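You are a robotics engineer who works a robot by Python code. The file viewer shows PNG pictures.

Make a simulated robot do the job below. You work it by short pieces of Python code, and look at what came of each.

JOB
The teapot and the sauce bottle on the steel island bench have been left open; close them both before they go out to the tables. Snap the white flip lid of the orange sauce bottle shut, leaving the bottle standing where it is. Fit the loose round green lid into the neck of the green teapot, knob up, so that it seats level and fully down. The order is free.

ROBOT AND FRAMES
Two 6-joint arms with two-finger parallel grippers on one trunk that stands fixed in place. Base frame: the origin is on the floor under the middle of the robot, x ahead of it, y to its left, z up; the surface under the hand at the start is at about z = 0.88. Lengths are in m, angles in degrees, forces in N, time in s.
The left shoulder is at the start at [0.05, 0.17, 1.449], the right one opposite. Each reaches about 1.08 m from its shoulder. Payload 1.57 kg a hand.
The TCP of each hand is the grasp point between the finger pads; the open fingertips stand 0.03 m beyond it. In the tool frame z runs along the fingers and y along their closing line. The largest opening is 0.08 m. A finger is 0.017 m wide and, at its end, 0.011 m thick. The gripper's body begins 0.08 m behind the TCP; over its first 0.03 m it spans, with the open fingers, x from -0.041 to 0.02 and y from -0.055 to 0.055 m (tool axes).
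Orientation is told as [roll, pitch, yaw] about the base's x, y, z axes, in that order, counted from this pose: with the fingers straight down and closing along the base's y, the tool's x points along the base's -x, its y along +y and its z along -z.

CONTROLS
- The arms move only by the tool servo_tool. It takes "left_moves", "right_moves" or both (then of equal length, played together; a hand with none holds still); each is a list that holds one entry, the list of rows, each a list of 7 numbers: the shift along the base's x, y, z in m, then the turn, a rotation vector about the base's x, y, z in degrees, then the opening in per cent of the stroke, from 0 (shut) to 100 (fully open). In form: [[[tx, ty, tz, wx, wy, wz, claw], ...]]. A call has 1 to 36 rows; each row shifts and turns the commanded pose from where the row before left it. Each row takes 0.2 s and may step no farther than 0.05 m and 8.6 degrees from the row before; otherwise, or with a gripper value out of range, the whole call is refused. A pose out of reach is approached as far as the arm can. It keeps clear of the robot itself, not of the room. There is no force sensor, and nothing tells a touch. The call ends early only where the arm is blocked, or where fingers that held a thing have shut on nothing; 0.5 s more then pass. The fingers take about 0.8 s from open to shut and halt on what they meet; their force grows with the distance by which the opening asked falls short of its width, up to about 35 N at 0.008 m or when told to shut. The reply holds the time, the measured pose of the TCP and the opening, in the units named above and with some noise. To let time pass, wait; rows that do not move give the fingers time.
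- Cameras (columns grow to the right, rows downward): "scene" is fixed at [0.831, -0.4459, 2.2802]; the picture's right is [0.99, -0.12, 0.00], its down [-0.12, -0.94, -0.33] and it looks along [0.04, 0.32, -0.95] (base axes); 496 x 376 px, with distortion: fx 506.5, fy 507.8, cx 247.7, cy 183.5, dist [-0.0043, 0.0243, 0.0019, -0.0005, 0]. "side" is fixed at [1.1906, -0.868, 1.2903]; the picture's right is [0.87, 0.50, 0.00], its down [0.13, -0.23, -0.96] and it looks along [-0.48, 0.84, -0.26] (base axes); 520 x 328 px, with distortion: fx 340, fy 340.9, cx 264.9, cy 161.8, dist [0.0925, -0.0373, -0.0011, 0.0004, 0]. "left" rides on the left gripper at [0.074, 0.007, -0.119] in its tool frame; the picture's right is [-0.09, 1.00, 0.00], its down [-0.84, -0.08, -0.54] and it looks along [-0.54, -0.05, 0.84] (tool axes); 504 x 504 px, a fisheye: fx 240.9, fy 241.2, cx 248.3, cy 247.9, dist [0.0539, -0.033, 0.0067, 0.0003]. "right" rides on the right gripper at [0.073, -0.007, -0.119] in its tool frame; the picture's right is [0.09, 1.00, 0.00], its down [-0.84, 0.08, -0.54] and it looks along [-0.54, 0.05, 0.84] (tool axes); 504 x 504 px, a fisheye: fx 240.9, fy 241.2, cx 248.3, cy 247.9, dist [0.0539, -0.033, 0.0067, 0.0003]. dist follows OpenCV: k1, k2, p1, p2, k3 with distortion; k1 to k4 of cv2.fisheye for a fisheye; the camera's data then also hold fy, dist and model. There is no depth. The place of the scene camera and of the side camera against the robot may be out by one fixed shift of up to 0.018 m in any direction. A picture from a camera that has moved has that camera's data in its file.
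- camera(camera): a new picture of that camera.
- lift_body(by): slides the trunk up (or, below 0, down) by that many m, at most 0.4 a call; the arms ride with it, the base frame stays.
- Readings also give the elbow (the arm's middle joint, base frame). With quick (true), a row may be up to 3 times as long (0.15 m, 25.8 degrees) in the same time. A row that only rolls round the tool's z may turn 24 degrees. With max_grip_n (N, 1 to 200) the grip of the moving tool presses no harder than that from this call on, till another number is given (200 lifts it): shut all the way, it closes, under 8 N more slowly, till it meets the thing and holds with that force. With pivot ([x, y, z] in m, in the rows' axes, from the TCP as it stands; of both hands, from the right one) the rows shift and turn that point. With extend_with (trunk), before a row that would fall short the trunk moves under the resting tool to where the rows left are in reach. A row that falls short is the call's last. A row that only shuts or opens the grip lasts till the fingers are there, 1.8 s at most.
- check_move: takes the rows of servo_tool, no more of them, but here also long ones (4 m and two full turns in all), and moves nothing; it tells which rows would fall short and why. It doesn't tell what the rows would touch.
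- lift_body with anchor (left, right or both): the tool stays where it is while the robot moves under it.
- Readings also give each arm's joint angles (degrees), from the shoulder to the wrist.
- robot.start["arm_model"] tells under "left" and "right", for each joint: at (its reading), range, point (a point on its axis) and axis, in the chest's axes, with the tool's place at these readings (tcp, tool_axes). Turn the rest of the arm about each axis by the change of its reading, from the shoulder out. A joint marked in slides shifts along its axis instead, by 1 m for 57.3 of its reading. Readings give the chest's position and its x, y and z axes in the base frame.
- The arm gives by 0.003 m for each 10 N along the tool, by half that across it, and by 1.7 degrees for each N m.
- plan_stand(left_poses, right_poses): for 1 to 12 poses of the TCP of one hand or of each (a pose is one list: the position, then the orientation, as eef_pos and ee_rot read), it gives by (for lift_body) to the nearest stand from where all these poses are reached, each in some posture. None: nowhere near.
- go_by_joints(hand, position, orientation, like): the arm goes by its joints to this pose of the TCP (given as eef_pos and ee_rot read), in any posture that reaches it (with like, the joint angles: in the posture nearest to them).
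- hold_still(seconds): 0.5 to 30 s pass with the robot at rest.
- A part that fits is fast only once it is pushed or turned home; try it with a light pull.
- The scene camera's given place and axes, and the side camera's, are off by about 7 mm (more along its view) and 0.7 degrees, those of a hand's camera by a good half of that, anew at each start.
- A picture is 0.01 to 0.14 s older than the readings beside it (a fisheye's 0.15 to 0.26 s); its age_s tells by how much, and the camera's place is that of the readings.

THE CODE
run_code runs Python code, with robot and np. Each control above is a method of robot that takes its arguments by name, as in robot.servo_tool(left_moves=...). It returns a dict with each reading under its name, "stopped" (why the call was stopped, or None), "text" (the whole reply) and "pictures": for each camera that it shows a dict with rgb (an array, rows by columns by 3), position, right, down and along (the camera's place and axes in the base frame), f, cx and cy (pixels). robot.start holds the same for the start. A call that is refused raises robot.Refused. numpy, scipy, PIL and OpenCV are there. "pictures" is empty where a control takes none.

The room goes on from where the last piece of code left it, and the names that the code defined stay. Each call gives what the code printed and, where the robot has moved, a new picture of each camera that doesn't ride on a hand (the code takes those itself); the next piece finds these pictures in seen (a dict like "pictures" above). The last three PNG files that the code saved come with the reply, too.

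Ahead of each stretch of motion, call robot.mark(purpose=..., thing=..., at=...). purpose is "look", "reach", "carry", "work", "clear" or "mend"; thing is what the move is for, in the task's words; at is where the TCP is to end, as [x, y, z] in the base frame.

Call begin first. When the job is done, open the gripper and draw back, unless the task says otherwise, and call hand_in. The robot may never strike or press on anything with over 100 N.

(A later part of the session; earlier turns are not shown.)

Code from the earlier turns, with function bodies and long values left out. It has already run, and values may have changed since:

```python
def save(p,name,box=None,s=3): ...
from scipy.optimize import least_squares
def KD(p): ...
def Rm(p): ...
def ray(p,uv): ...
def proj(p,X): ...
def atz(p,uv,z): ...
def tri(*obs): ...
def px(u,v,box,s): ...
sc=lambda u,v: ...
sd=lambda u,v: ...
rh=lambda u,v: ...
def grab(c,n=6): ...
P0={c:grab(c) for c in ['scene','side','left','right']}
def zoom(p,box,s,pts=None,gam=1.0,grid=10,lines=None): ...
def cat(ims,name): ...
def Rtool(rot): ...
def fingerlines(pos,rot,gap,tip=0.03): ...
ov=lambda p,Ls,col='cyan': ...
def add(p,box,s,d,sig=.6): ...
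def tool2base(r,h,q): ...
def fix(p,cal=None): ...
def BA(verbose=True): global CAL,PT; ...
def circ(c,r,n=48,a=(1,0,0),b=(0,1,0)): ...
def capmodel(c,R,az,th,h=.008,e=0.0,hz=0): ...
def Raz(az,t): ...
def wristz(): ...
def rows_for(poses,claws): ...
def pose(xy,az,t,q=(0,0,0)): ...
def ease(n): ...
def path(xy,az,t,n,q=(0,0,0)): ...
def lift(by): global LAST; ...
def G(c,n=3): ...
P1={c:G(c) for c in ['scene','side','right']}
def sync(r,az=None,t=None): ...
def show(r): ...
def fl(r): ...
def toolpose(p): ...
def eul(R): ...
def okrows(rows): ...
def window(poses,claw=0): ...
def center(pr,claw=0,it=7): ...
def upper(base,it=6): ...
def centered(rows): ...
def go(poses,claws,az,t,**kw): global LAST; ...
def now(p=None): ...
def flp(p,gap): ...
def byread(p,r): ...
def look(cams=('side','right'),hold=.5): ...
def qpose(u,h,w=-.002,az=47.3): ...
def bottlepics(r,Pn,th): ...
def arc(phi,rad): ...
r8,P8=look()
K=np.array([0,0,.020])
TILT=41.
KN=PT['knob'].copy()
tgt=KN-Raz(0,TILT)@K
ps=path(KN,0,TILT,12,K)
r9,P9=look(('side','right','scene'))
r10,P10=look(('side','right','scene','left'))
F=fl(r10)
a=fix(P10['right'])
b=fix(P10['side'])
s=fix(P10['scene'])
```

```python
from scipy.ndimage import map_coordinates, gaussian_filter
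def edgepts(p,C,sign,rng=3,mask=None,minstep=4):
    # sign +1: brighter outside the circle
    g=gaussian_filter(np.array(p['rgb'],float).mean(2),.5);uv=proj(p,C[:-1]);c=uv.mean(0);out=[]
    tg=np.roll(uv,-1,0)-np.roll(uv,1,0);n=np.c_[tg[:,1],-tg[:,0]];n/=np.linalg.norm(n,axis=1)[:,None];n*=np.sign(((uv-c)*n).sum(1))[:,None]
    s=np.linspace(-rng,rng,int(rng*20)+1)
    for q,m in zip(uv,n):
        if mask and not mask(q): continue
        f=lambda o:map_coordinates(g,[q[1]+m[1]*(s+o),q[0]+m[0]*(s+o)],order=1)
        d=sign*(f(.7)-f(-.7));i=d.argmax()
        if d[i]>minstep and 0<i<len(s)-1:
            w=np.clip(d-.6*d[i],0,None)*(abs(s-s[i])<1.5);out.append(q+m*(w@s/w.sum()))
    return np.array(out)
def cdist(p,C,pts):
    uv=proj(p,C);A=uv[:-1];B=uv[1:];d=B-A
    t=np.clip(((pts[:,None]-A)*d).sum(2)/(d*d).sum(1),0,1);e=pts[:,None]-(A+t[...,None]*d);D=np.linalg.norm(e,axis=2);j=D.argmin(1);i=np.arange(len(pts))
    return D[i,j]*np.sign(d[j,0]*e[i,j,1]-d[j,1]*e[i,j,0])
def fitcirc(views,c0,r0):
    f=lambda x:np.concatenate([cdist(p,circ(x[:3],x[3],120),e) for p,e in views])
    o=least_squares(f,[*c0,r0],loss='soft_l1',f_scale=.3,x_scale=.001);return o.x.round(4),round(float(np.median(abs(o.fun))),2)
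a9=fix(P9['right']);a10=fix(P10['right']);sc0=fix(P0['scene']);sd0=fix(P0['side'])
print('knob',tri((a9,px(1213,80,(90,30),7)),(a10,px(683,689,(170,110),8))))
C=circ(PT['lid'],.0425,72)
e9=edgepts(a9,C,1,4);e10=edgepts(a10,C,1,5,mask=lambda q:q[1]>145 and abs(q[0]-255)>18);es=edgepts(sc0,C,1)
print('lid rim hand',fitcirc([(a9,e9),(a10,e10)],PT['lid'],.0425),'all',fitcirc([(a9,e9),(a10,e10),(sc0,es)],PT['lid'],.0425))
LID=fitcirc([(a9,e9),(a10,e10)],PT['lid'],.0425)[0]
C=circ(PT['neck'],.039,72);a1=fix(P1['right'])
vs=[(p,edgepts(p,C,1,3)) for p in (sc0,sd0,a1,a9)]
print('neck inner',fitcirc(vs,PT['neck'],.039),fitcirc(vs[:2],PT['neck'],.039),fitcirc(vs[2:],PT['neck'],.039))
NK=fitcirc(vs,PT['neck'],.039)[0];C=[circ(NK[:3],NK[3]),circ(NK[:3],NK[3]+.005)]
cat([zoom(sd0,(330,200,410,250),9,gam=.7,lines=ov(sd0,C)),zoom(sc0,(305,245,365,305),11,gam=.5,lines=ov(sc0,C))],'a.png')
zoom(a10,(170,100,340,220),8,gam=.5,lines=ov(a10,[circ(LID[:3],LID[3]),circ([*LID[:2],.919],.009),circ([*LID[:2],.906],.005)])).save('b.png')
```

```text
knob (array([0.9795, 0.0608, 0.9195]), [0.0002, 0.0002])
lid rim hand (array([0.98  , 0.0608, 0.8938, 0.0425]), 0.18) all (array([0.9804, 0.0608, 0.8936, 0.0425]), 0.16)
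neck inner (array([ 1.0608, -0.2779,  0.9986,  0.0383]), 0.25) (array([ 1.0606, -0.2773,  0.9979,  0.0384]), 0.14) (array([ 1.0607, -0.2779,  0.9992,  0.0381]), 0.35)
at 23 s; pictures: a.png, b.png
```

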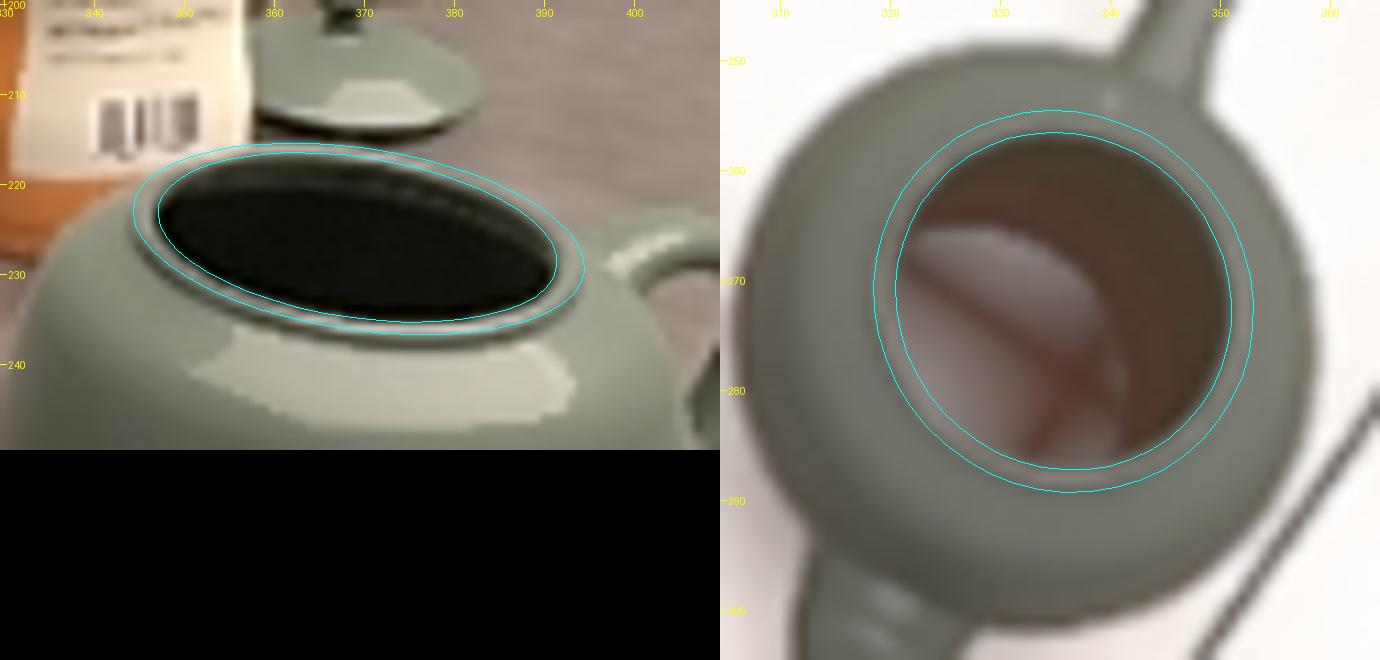

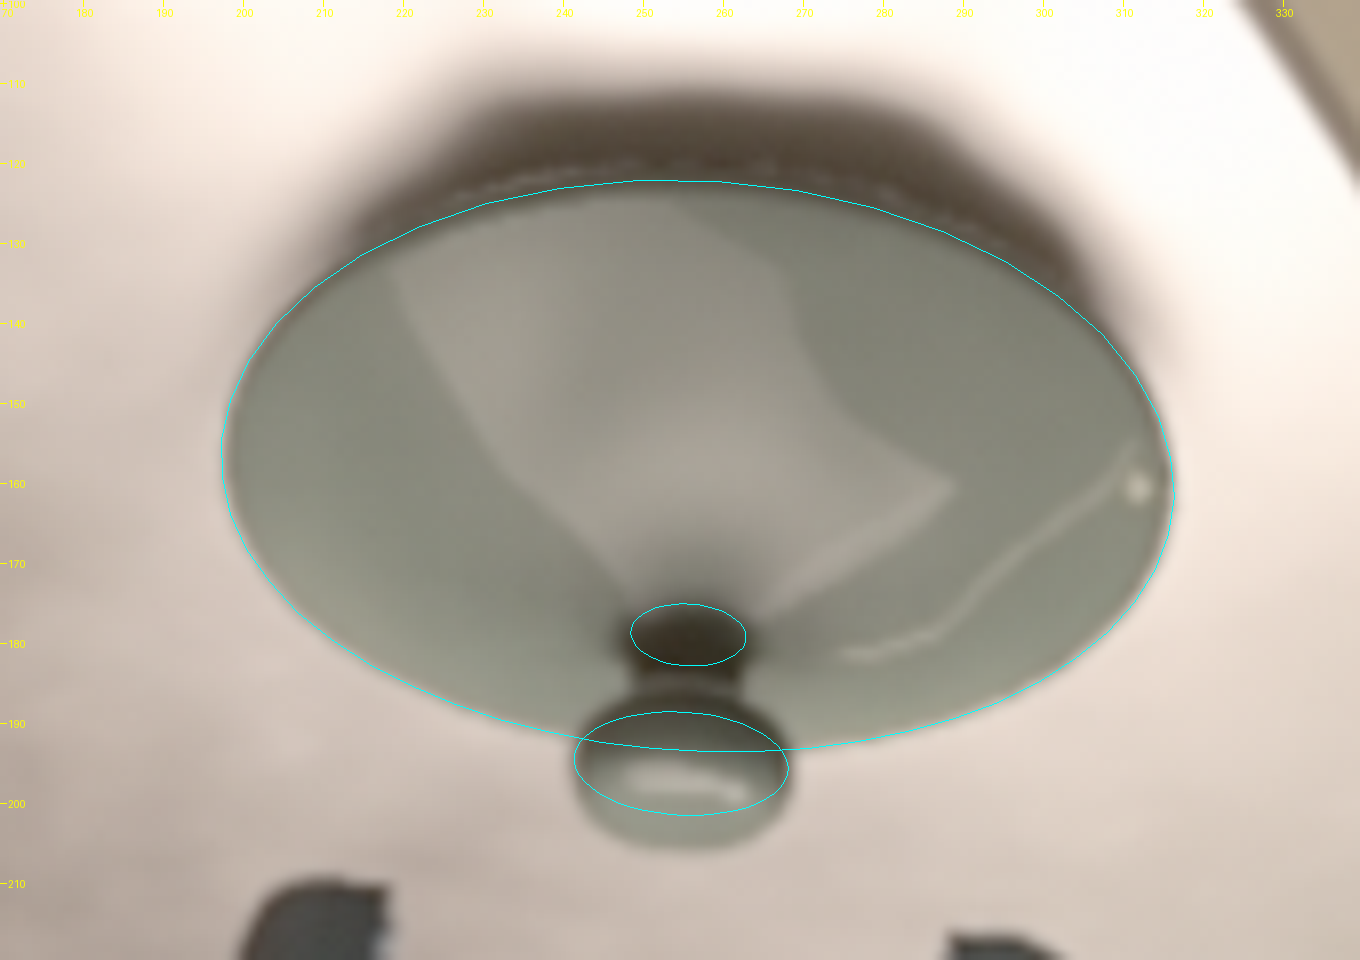

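```python
sync(r10)
lift(-0.0222)
r=robot.servo_tool(right_moves=[[[0,0,0,0,0,0,0]]],max_grip_n=16);show(r)
r11,P11=look(('side','right','scene'))
print('K',tool2base(r11,'right',K))
F=fl(r11);a=fix(P11['right']);b=fix(P11['side']);s=fix(P11['scene'])
zoom(a,(170,130,340,280),8,gam=.6,lines=ov(a,[circ(LID[:3],LID[3])])).save('b.png')
cat([zoom(b,(330,160,400,230),11),zoom(s,(240,125,310,195),11)],'c.png')
```

```text
stopped None t 23.9 [0.9673, 0.0606, 0.9331] [-0.2, -41.1, 0.3] gap 0.044 [-16.6, 0.0, 11.2, 12.0, -13.8, -50.8, 21.2] chest [0.0019, -0.0001, 1.1017] cmd [0.969  0.0607 0.9345]
stopped None t 26.1 [0.9678, 0.0606, 0.9329] [-0.4, -41.1, 0.5] gap 0.0192 [-16.6, 0.0, 11.2, 12.0, -14.0, -51.0, 21.1] chest [0.0019, -0.0001, 1.1018] cmd [0.969  0.0607 0.9345]
stopped None t 26.6 [0.9677, 0.0605, 0.933] [-0.1, -41.0, 0.3] gap 0.0189 [-16.5, 0.0, 11.2, 12.0, -13.7, -50.9, 21.1] chest [0.0018, -0.0002, 1.1018] cmd [0.969  0.0607 0.9345]
K [0.98082116 0.0605338  0.91790583]
at 27 s; pictures: scene, side, b.png, c.png
```

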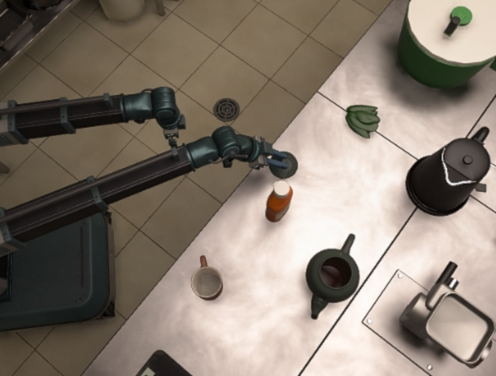

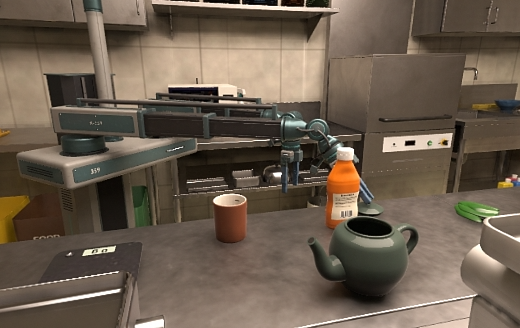

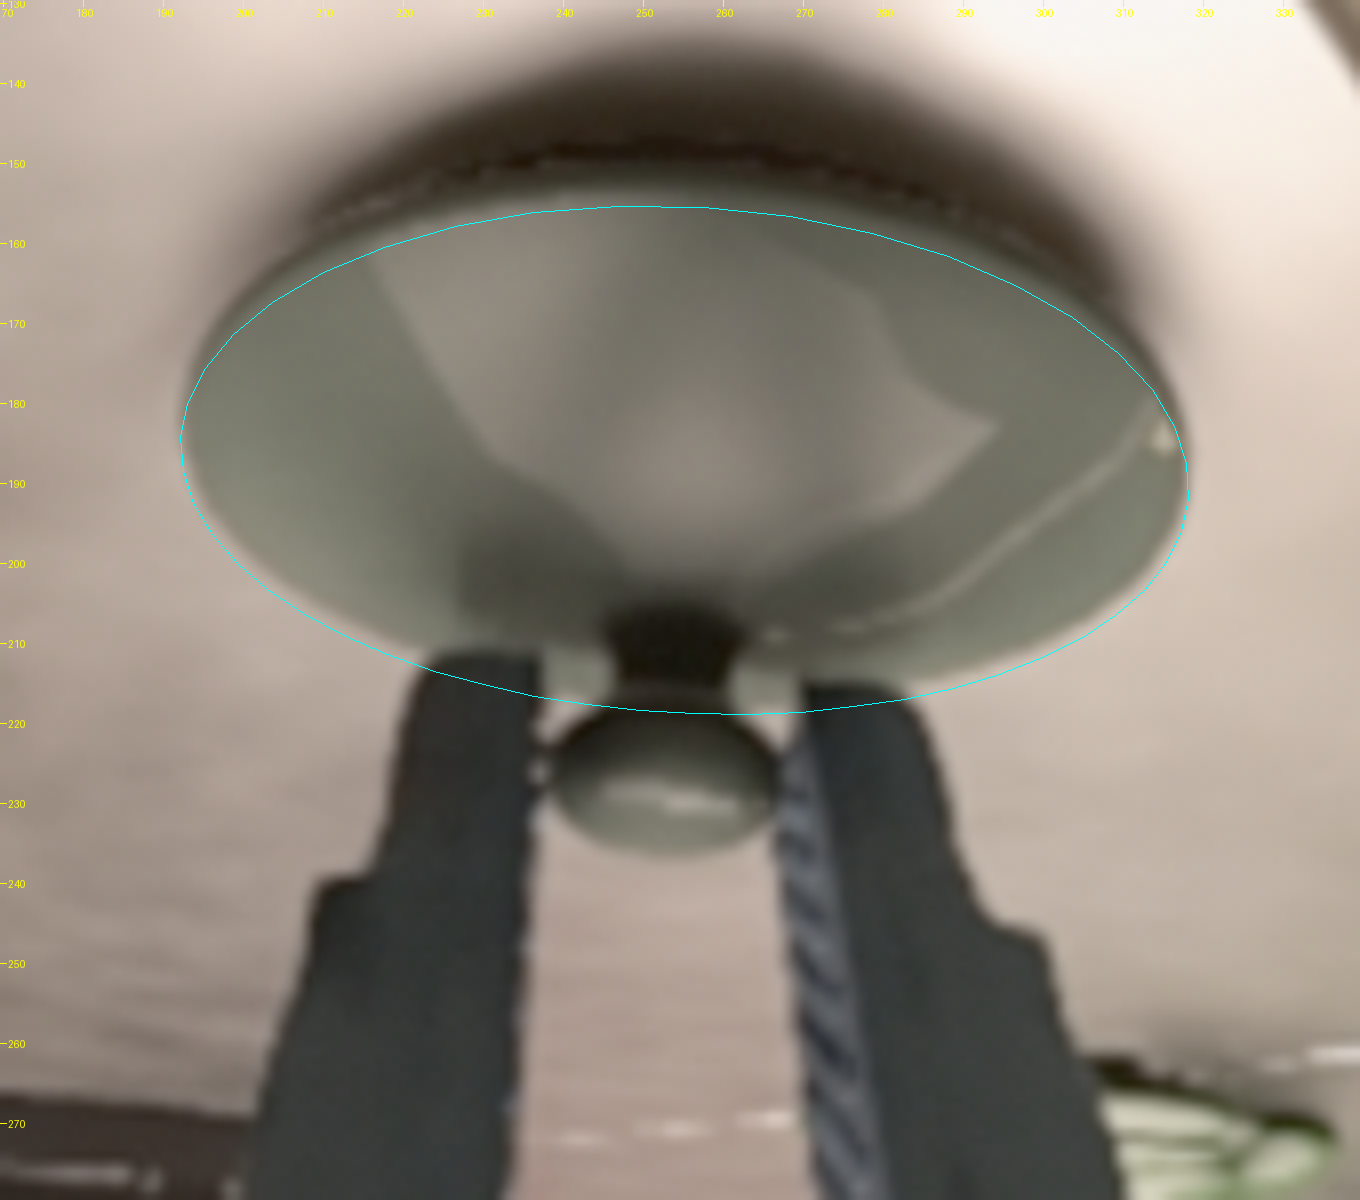

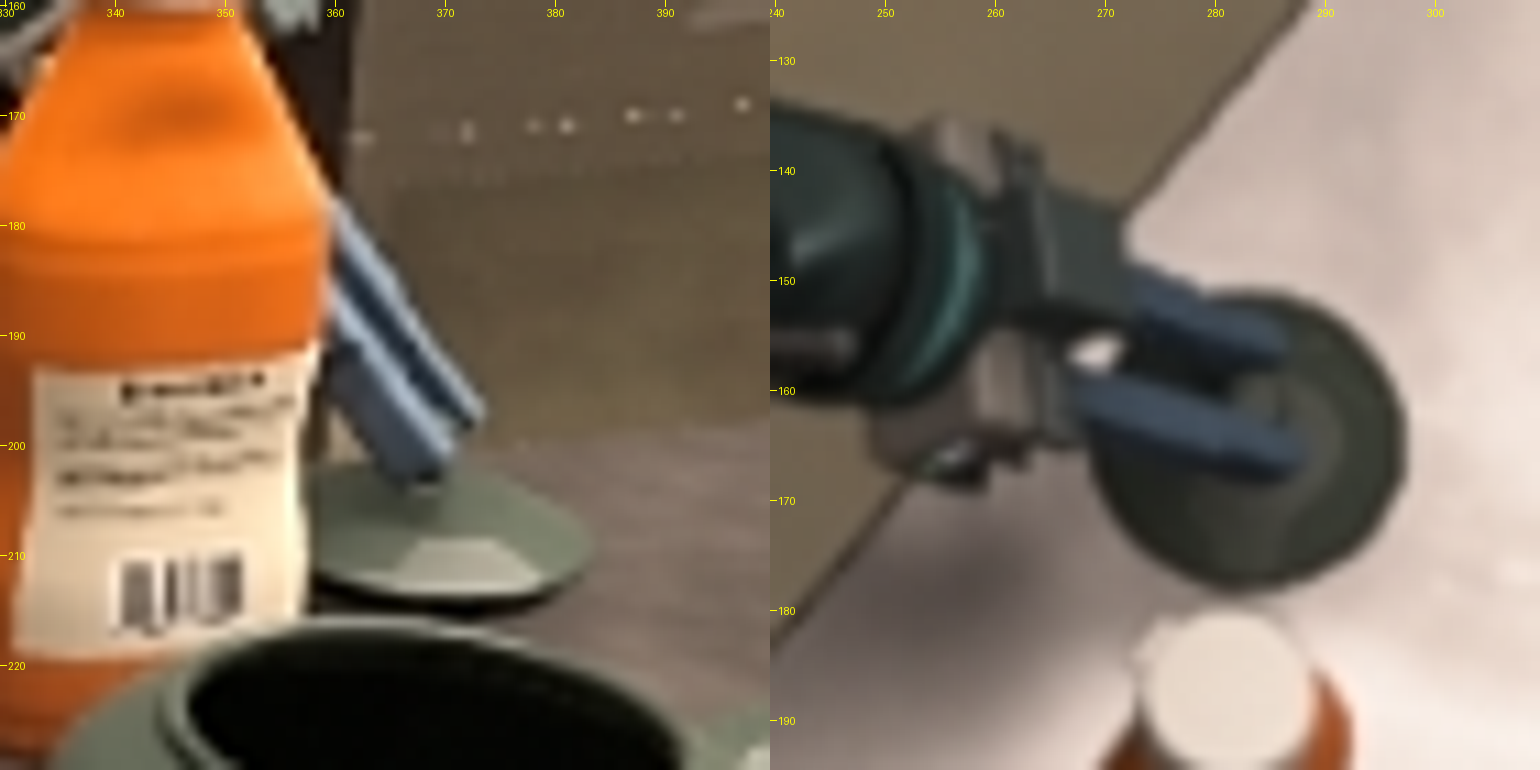

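```python
sync(r11)
KG=Rtool(r11['right_ee_rot']).T@(np.array([.9798,.0608,.9190])-np.array(r11['right_eef_pos']));print(KG)
NECK=np.array([1.0607,-.2777,.9995])
robot.mark(purpose='carry',thing='loose round green lid, to the neck of the green teapot',at=[1.049,-0.278,1.041])
lift(0.232)
p=G('right');b=G('side')
cat([zoom(p,(170,130,340,280),5,gam=.6),zoom(b,(320,80,420,170),8)],'b.png')
```

```text
[5.17801746e-05 2.68937963e-04 1.85047289e-02]
stopped None t 29.9 [0.9689, 0.0614, 1.1658] [0.2, -41.0, 0.1] gap 0.0189 [-16.5, 0.0, 11.2, 12.0, -13.5, -50.8, 21.1] chest [0.0023, 0.0006, 1.3331] cmd [0.9677 0.0605 1.165 ]
at 30 s; pictures: scene, side, b.png
```

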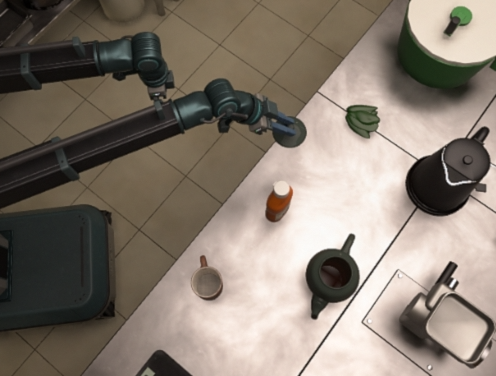

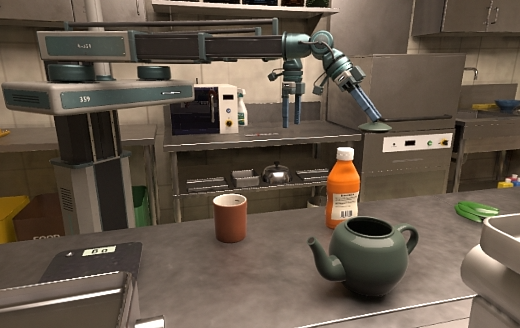

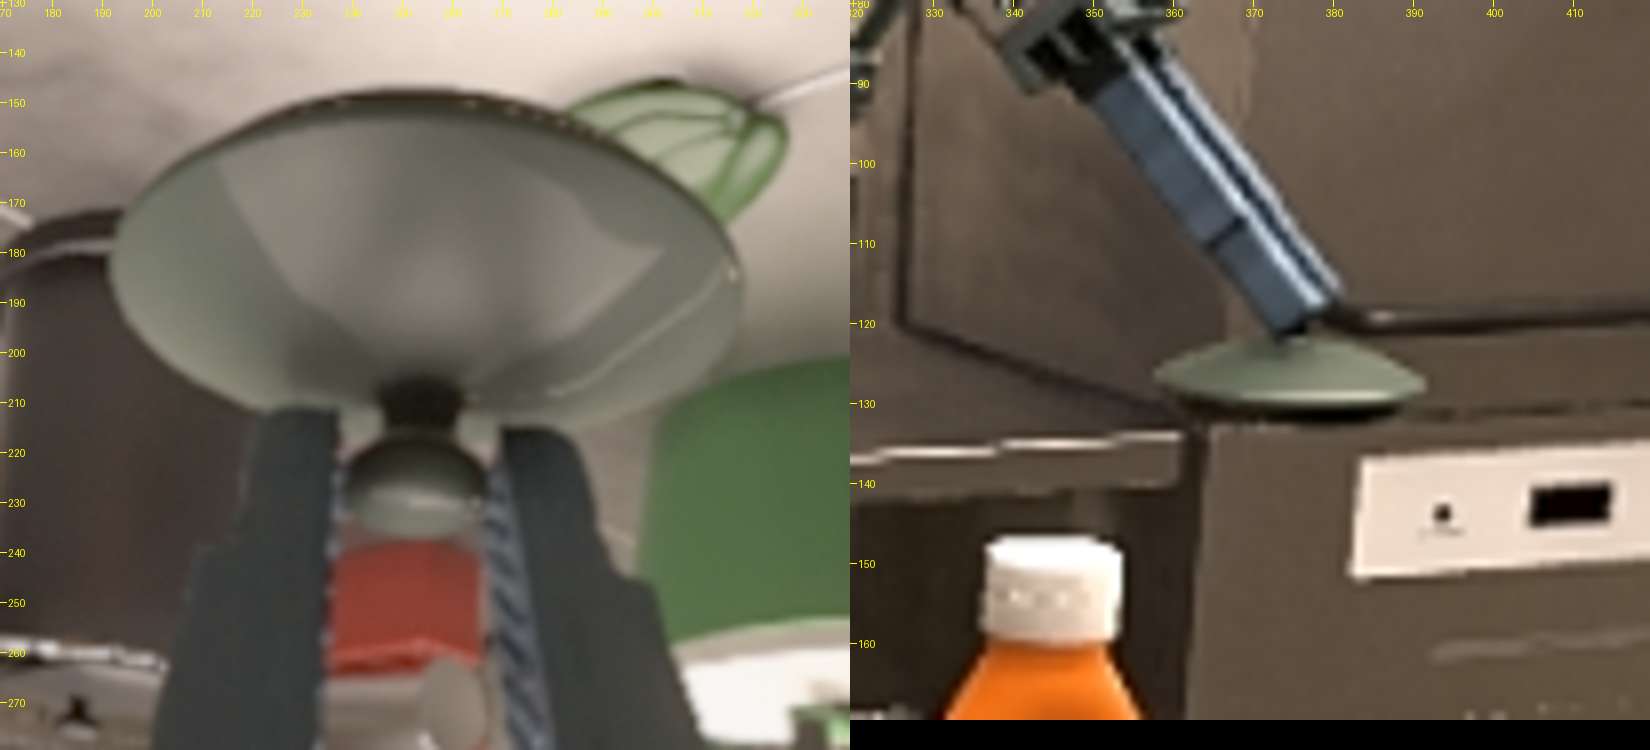

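```python
sync(LAST)
ps=path(NECK,-2,TILT,16,KG)
go(ps,0,-2,TILT)
r12,P12=look(('side','right','scene'))
def lidmodel(r):
    k=tool2base(r,'right',KG);Rr=Rtool(r['right_ee_rot'])@Rtool(r11['right_ee_rot']).T
    return k,[circ([0,0,dz],rr)@Rr.T+k for dz,rr in[(-.0257,.0425),(-.0365,.036)]]
def potpics(r,Pn,box):
    k,LM=lidmodel(r);print('knob',k.round(4),'off',(k-NECK).round(4));N=[circ(NECK-[0,0,.001],.0383)]
    a=fix(Pn['right']);b=fix(Pn['side']);s=fix(Pn['scene'])
    zoom(a,box,6,gam=.6,lines=ov(a,LM)+ov(a,N,'red')).save('b.png')
    cat([zoom(b,(325,125,420,255),8,gam=.7,lines=ov(b,LM)+ov(b,N,'red')),zoom(s,(300,225,380,305),10,gam=.6,lines=ov(s,LM[:1])+ov(s,N,'red'))],'c.png')
potpics(r12,P12,(160,20,360,245))
```

```text
z offsets [0.3, 0.3, 0.6, 0.6, 1.6, 1.6, 1.6, 0.8, 1.5, 0.8, 0.8, 0.4, -0.3, -1.1, -0.7, -1.1]
stopped None t 33.3 [1.0441, -0.2597, 1.1657] [0.0, -41.0, -1.8] gap 0.0189 [5.7, 0.0, 12.6, 13.3, 3.4, -49.0, -5.2] chest [0.0042, 0.0005, 1.3324] cmd [ 1.0486 -0.2775  1.1658]
  >> right hand out of reach, approached as far as the arm can: row 14 (row 14: joint 3 at its end (1 is at the shoulder); short by 0.009 m and 0.0 degrees)
stopped None t 33.8 [1.0443, -0.2597, 1.1654] [-0.1, -40.8, -1.8] gap 0.0189 [5.7, 0.0, 12.6, 13.3, 3.4, -49.2, -5.2] chest [0.0042, 0.0005, 1.3324] cmd [ 1.0486 -0.2775  1.1658]
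knob [ 1.0564 -0.2598  1.1514] off [-0.0043  0.0179  0.1519]
at 34 s; pictures: scene, side, b.png, c.png
```

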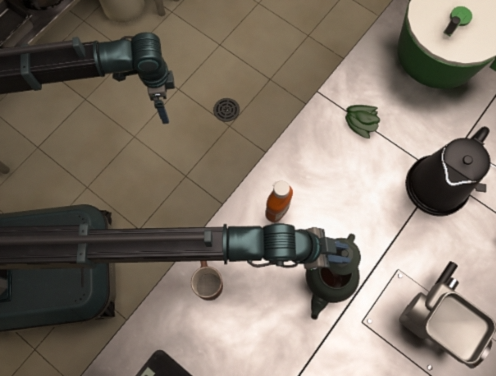

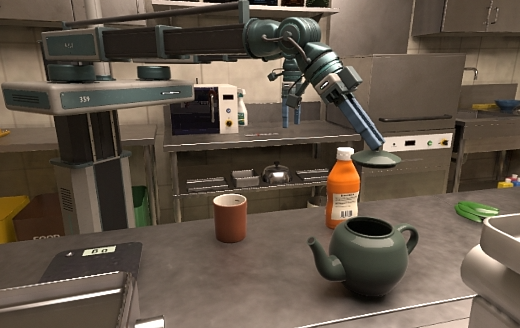

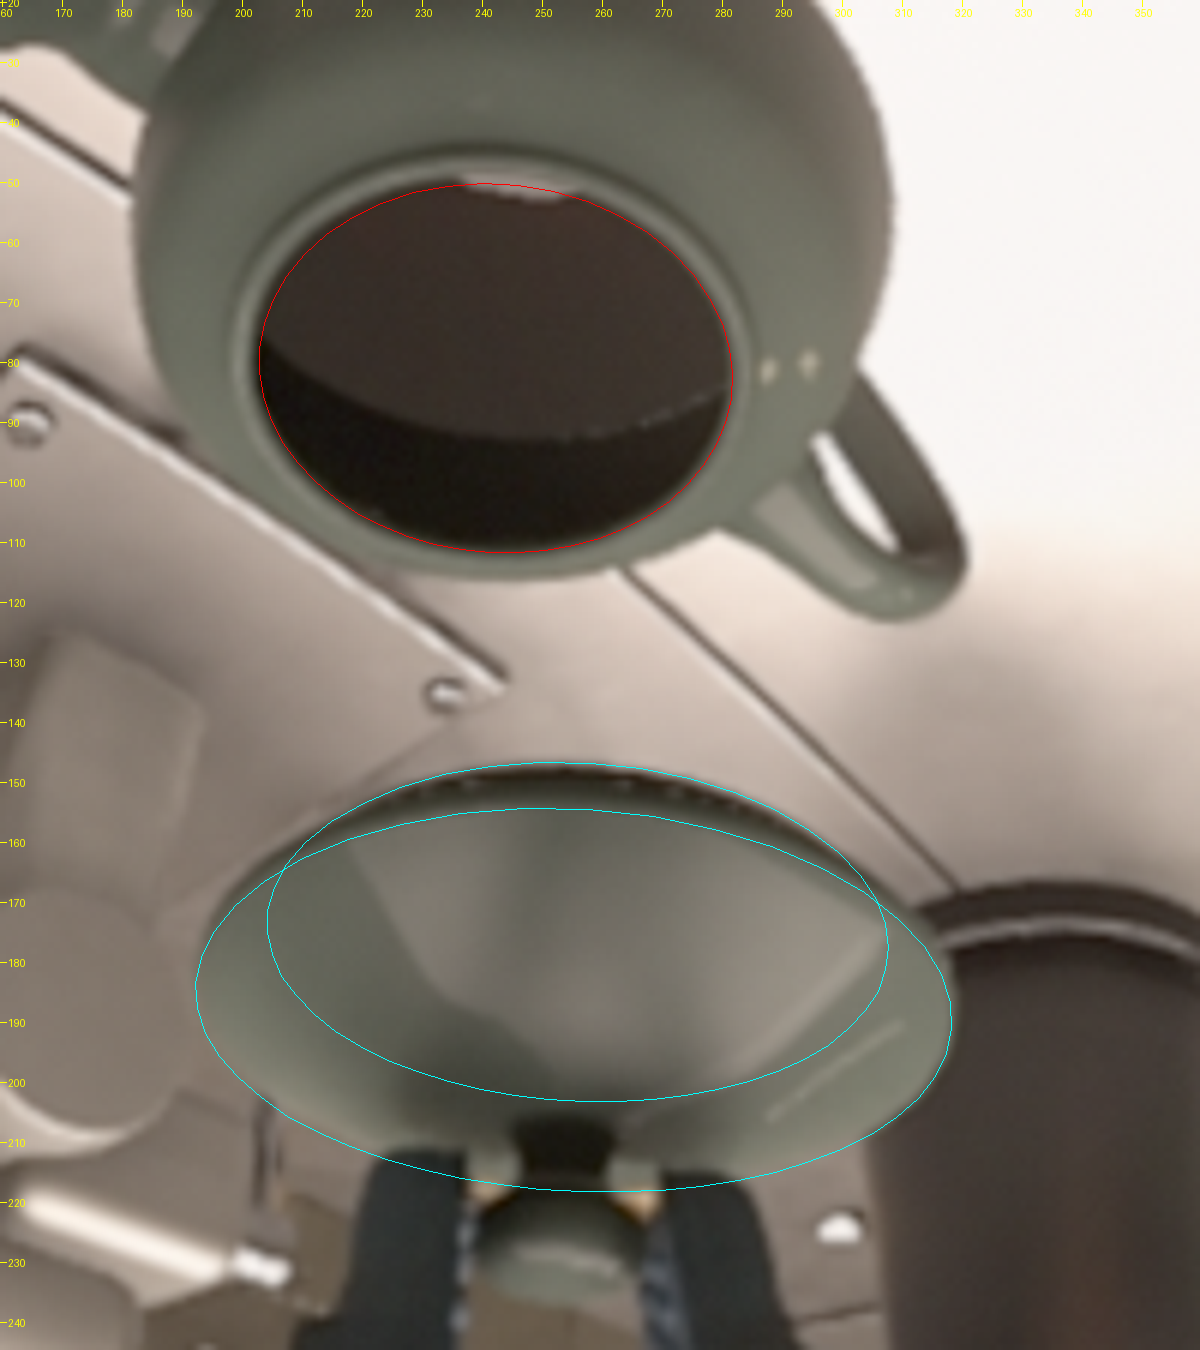

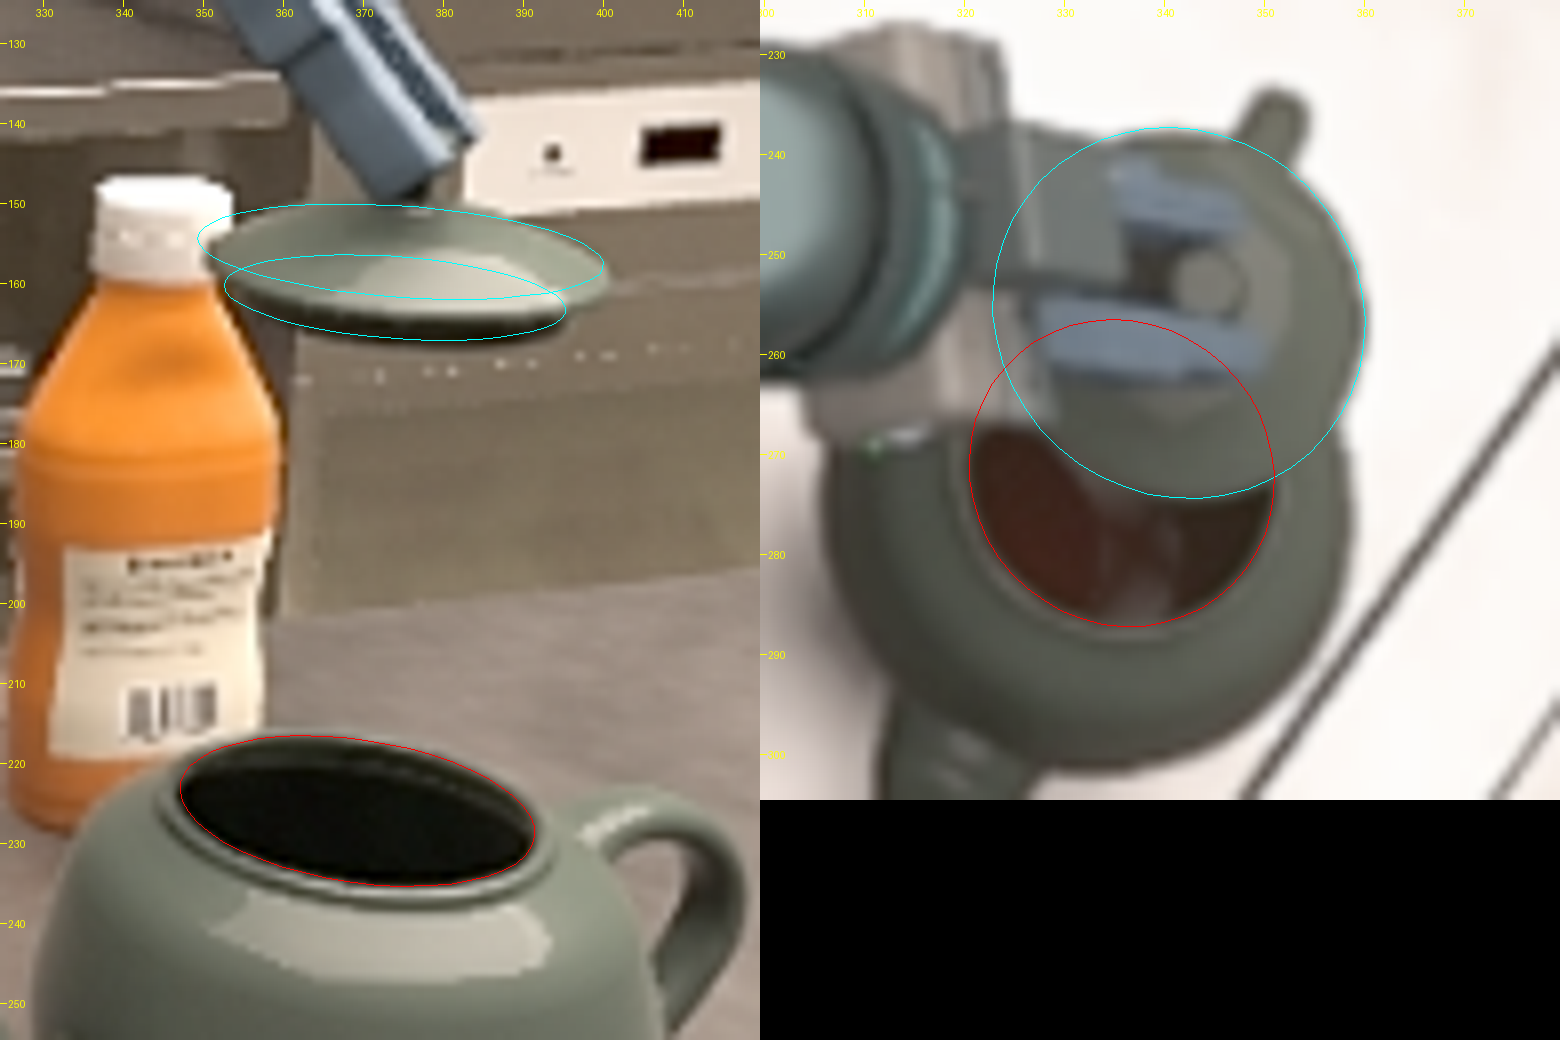

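```python
sync(r12)
for ex in (0,.004,.008,.012): print(ex,robot.check_move(right_moves=[rows_for(path(NECK+[ex,0,0],-2,TILT,5,KG),0)])['text'][:150])
lift(-0.103)
r13,P13=look(('side','right','scene'),.7)
potpics(r13,P13,(160,90,360,245))
```

```text
0 every row is in reach
0.004 every row is in reach
0.008 every row is in reach
0.012 every row is in reach
stopped None t 35.6 [1.044, -0.2603, 1.0622] [-0.3, -40.9, -1.7] gap 0.0189 [5.7, 0.0, 12.6, 13.3, 3.2, -49.1, -5.1] chest [0.0037, 0.0004, 1.2293] cmd [ 1.0443 -0.2597  1.0624]
stopped None t 36.3 [1.0443, -0.2603, 1.062] [-0.3, -40.9, -1.7] gap 0.0189 [5.7, 0.0, 12.6, 13.3, 3.2, -49.1, -5.1] chest [0.0038, 0.0004, 1.2292] cmd [ 1.0443 -0.2597  1.0624]
knob [ 1.0564 -0.2605  1.048 ] off [-0.0043  0.0172  0.0485]
at 36 s; pictures: scene, side, b.png, c.png
```

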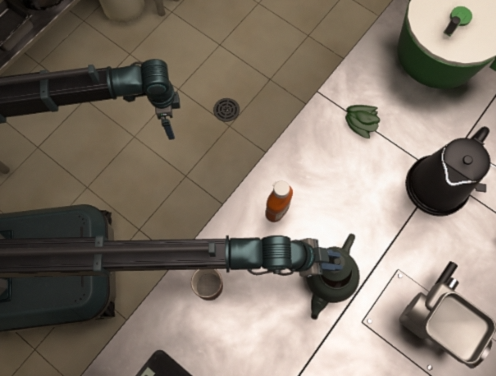

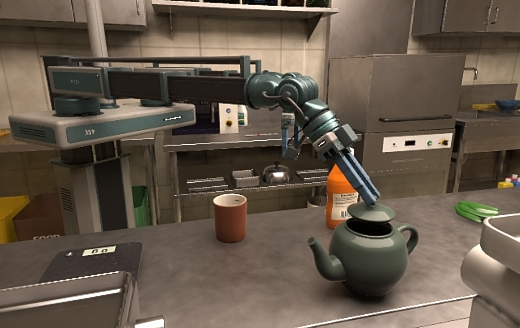

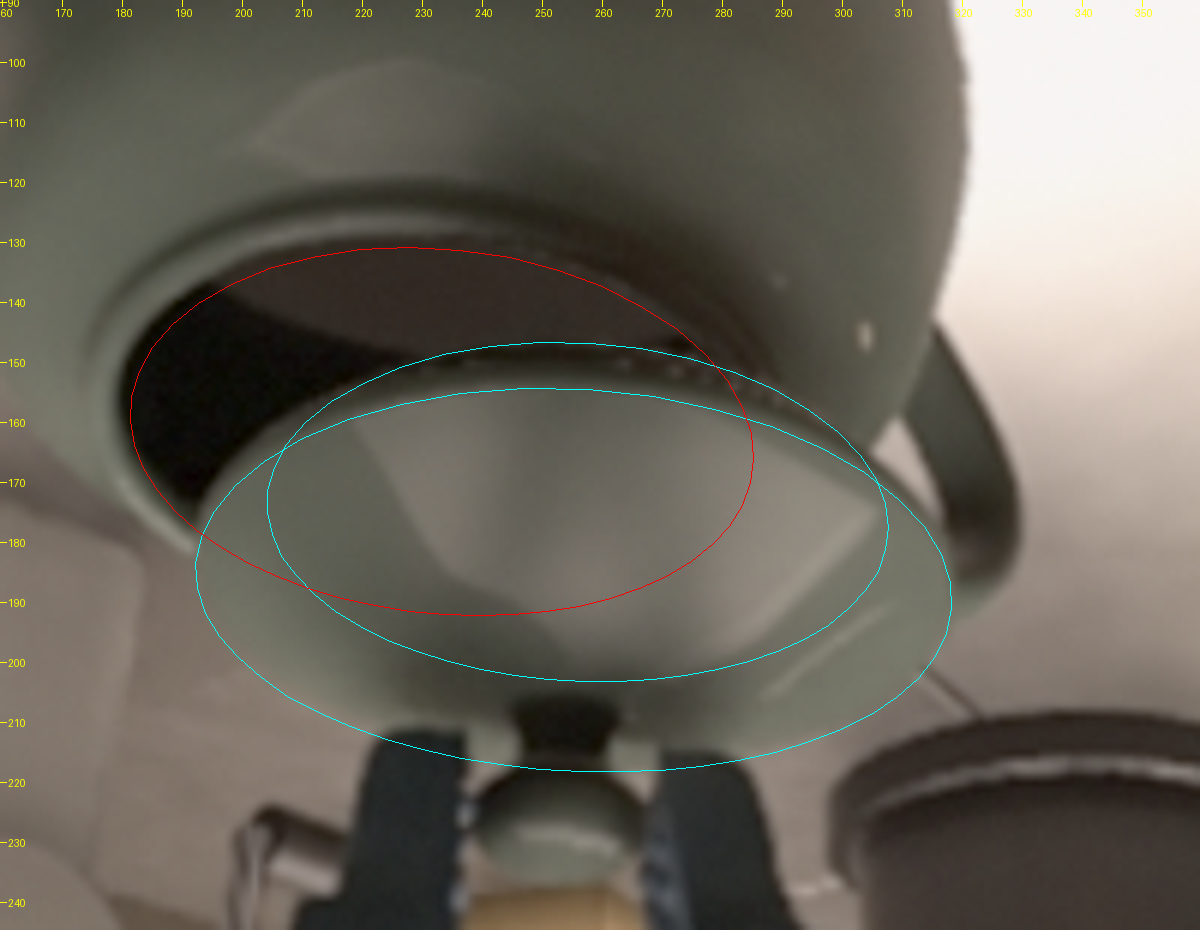

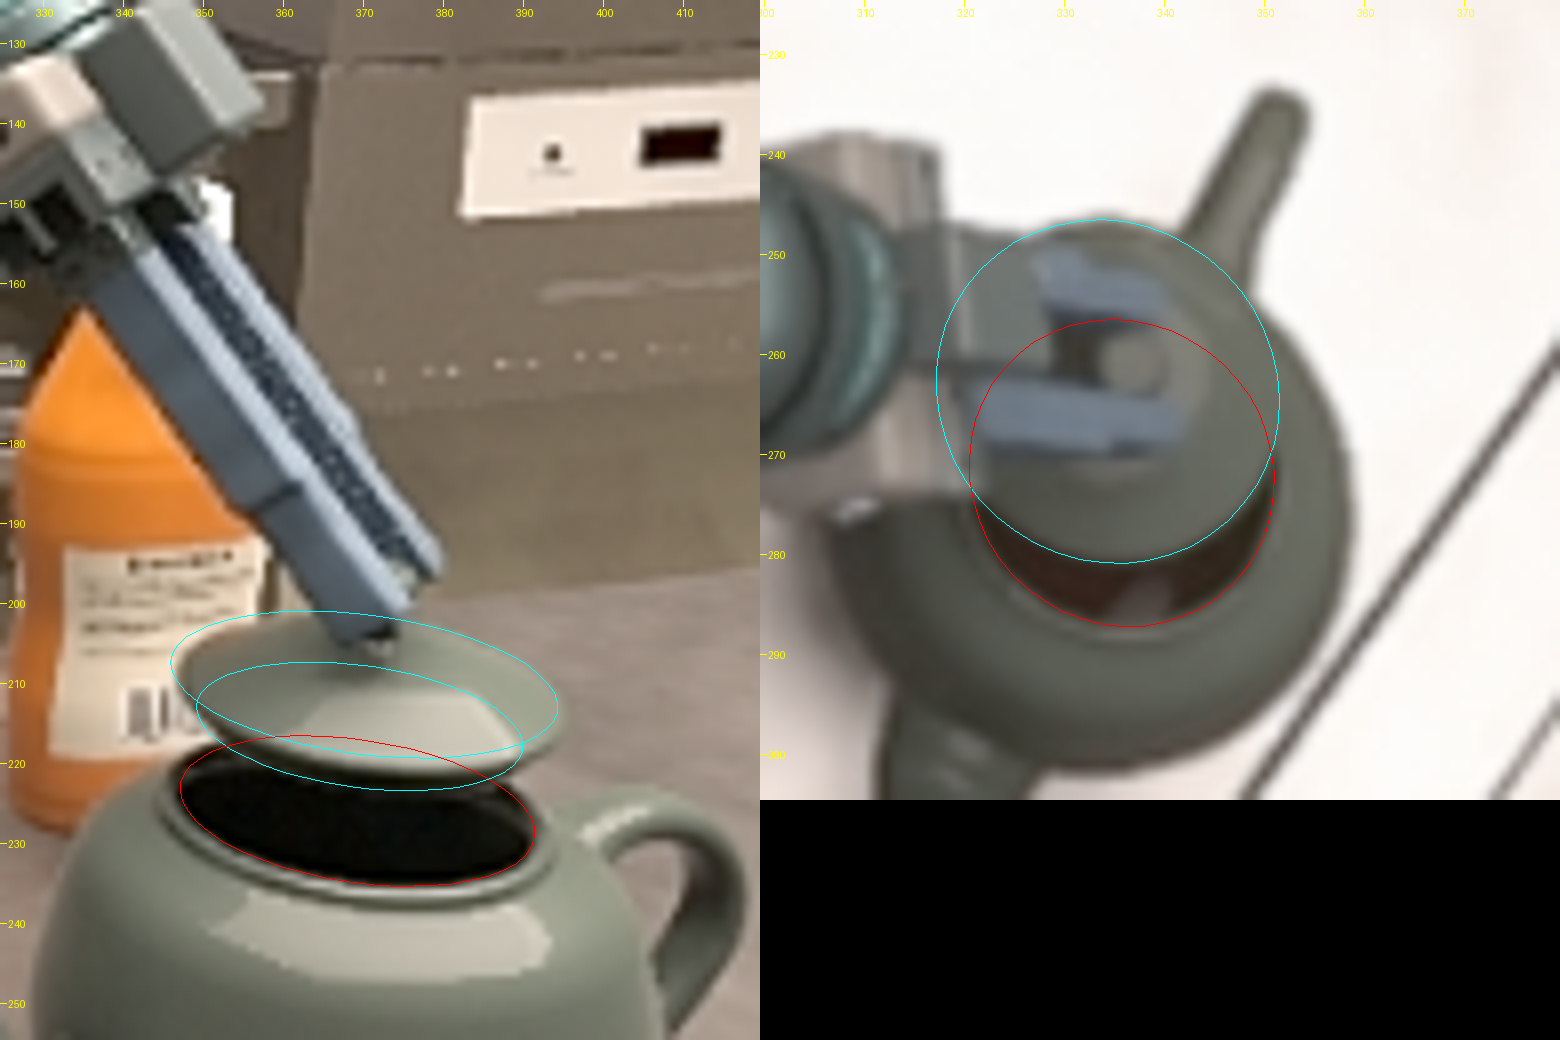

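```python
a12=fix(P12['right']);a13=fix(P13['right']);C=circ(NECK-[0,0,.001],.0385,90)
v=[(a12,edgepts(a12,C,1,3,mask=lambda q:not(q[1]<60 and 234<q[0]<258))),(a13,edgepts(a13,C,1,4,mask=lambda q:(q[0]<189) or (q[1]<148 and q[0]<245)))]
nh=fitcirc(v,NECK,.0385);print('neck by hand cam',nh)
# lid by the same hand camera, radius known
k,LM=lidmodel(r12);c=k-[0,0,.0257]
e=np.vstack([edgepts(a12,circ(c,.0425,120),1,4,mask=lambda q:q[1]>175 and q[0]<220),edgepts(a12,circ(c,.0425,120),-1,4,mask=lambda q:q[1]>180 and q[0]>290)])
o=least_squares(lambda x:cdist(a12,circ(x,.0425,120),e),c,loss='soft_l1',f_scale=.3,x_scale=.001);print('lid by hand cam - model',(o.x-c).round(4),np.median(abs(o.fun)))
for r,Pn in((r12,P12),(r13,P13)):
    k,LM=lidmodel(r);s=fix(Pn['scene']);b=fix(Pn['side'])
    print('model knob px',proj(s,k).round(2),'lid side extent',proj(b,LM[0])[:,0].min().round(2),proj(b,LM[0])[:,0].max().round(2))
print('neck side',proj(b,circ(NECK-[0,0,.001],.0435))[:,0].min(),proj(b,circ(NECK-[0,0,.001],.0435))[:,0].max())
ims=[]
for r,Pn,bx in((r12,P12,(330,238,366,278)),(r13,P13,(322,244,358,284))):
    k,LM=lidmodel(r);s=fix(Pn['scene']);ims.append(zoom(s,bx,20,gam=.6,grid=5,lines=ov(s,[circ(k,.0095),LM[0]])))
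cat(ims,'a.png')
zoom(b,(335,190,405,245),18,gam=.7,grid=5,lines=ov(b,[LM[0]])+ov(b,[circ(NECK-[0,0,.001],.0435)],'red')).save('b.png')
```

```text
neck by hand cam (array([ 1.0612, -0.2788,  0.9972,  0.0396]), 0.13)
lid by hand cam - model [-0.0014 -0.0001 -0.0002] 0.2387597589536531
model knob px [[343.44 253.55]] lid side extent 349.27 399.94
model knob px [[336.01 261.73]] lid side extent 345.91 394.3
neck side 344.2019900916243 394.5620974943663
at 36 s; pictures: a.png, b.png
```

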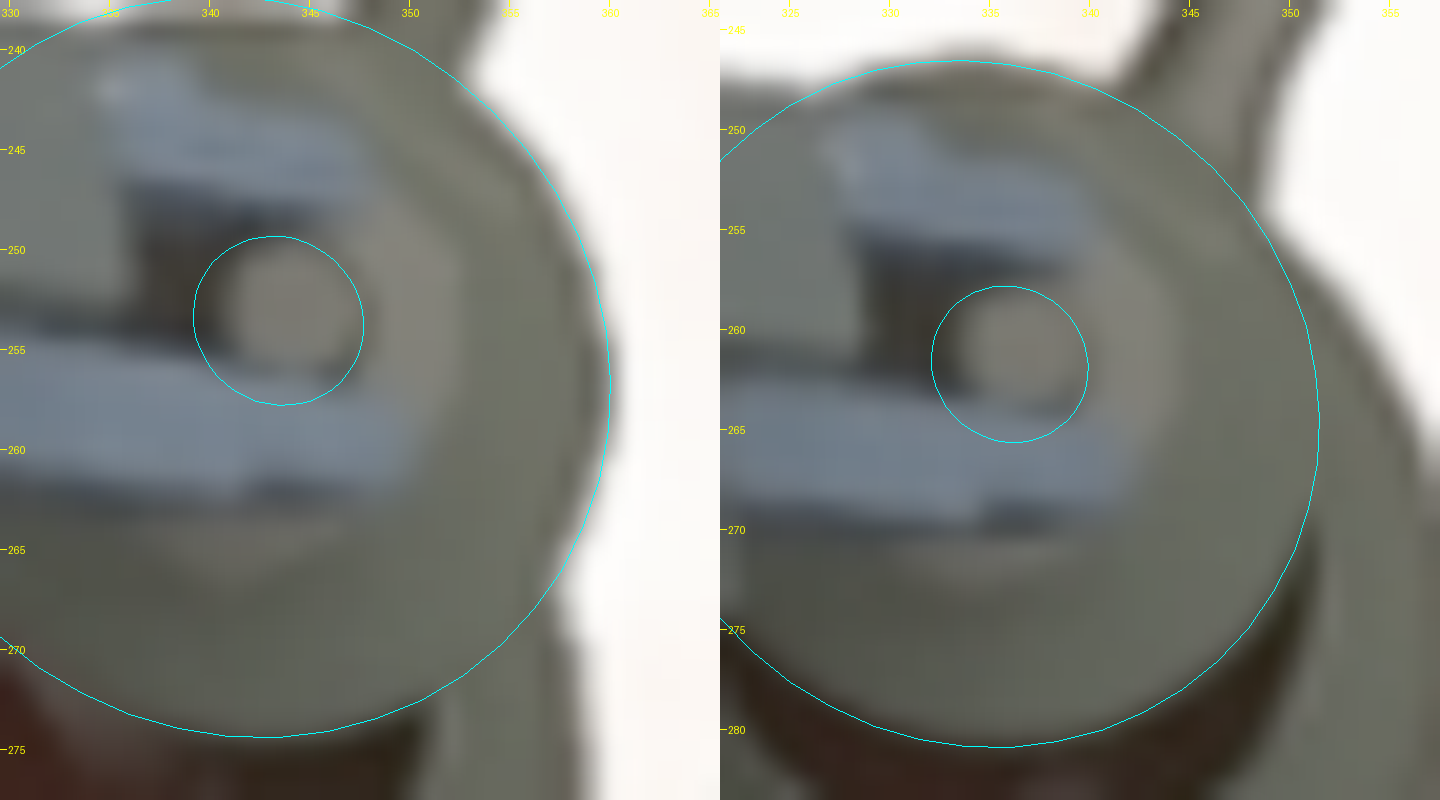

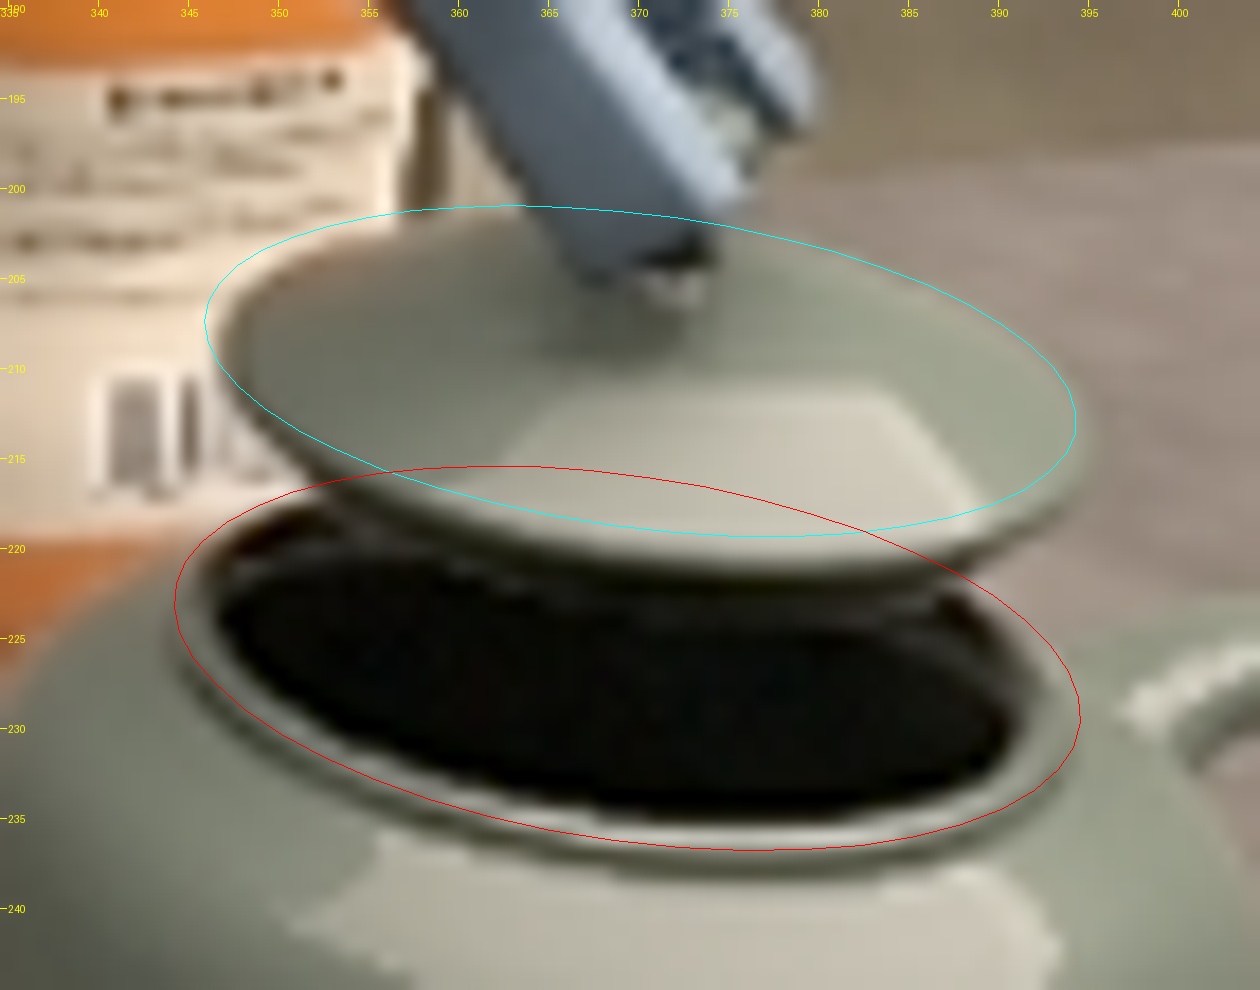

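```python
sync(r13)
s=np.diff(np.r_[0,ease(5)])
rows=centered([[.0033*d,-.0178*d,0,.2*d,-.1*d,0,0] for d in s.tolist()])
r=robot.servo_tool(right_moves=[rows]);show(r)
r14,P14=look(('side','right','scene'),.5)
potpics(r14,P14,(160,90,360,245))
k,LM=lidmodel(r14);b=fix(P14['side'])
zoom(b,(335,190,405,245),18,gam=.7,grid=5,lines=ov(b,[LM[0]])+ov(b,[circ(NECK-[0,0,.001],.0435)],'red')).save('a.png')
```

```text
z offsets [0.3, 0.3, 0.6, 0.6, 1.3]
stopped None t 37.5 [1.0491, -0.2768, 1.0616] [0.0, -40.9, -1.8] gap 0.0189 [6.9, 0.0, 12.8, 13.5, 4.3, -49.1, -6.7] chest [0.0038, 0.0003, 1.2292] cmd [ 1.0443 -0.2603  1.062 ]
stopped None t 38.0 [1.049, -0.2768, 1.0616] [-0.1, -40.9, -1.7] gap 0.0189 [6.9, 0.0, 12.7, 13.5, 4.2, -49.1, -6.7] chest [0.0038, 0.0003, 1.2292] cmd [ 1.0443 -0.2603  1.062 ]
knob [ 1.0611 -0.2769  1.0476] off [0.0004 0.0008 0.0481]
at 38 s; pictures: scene, side, b.png, c.png, a.png
```

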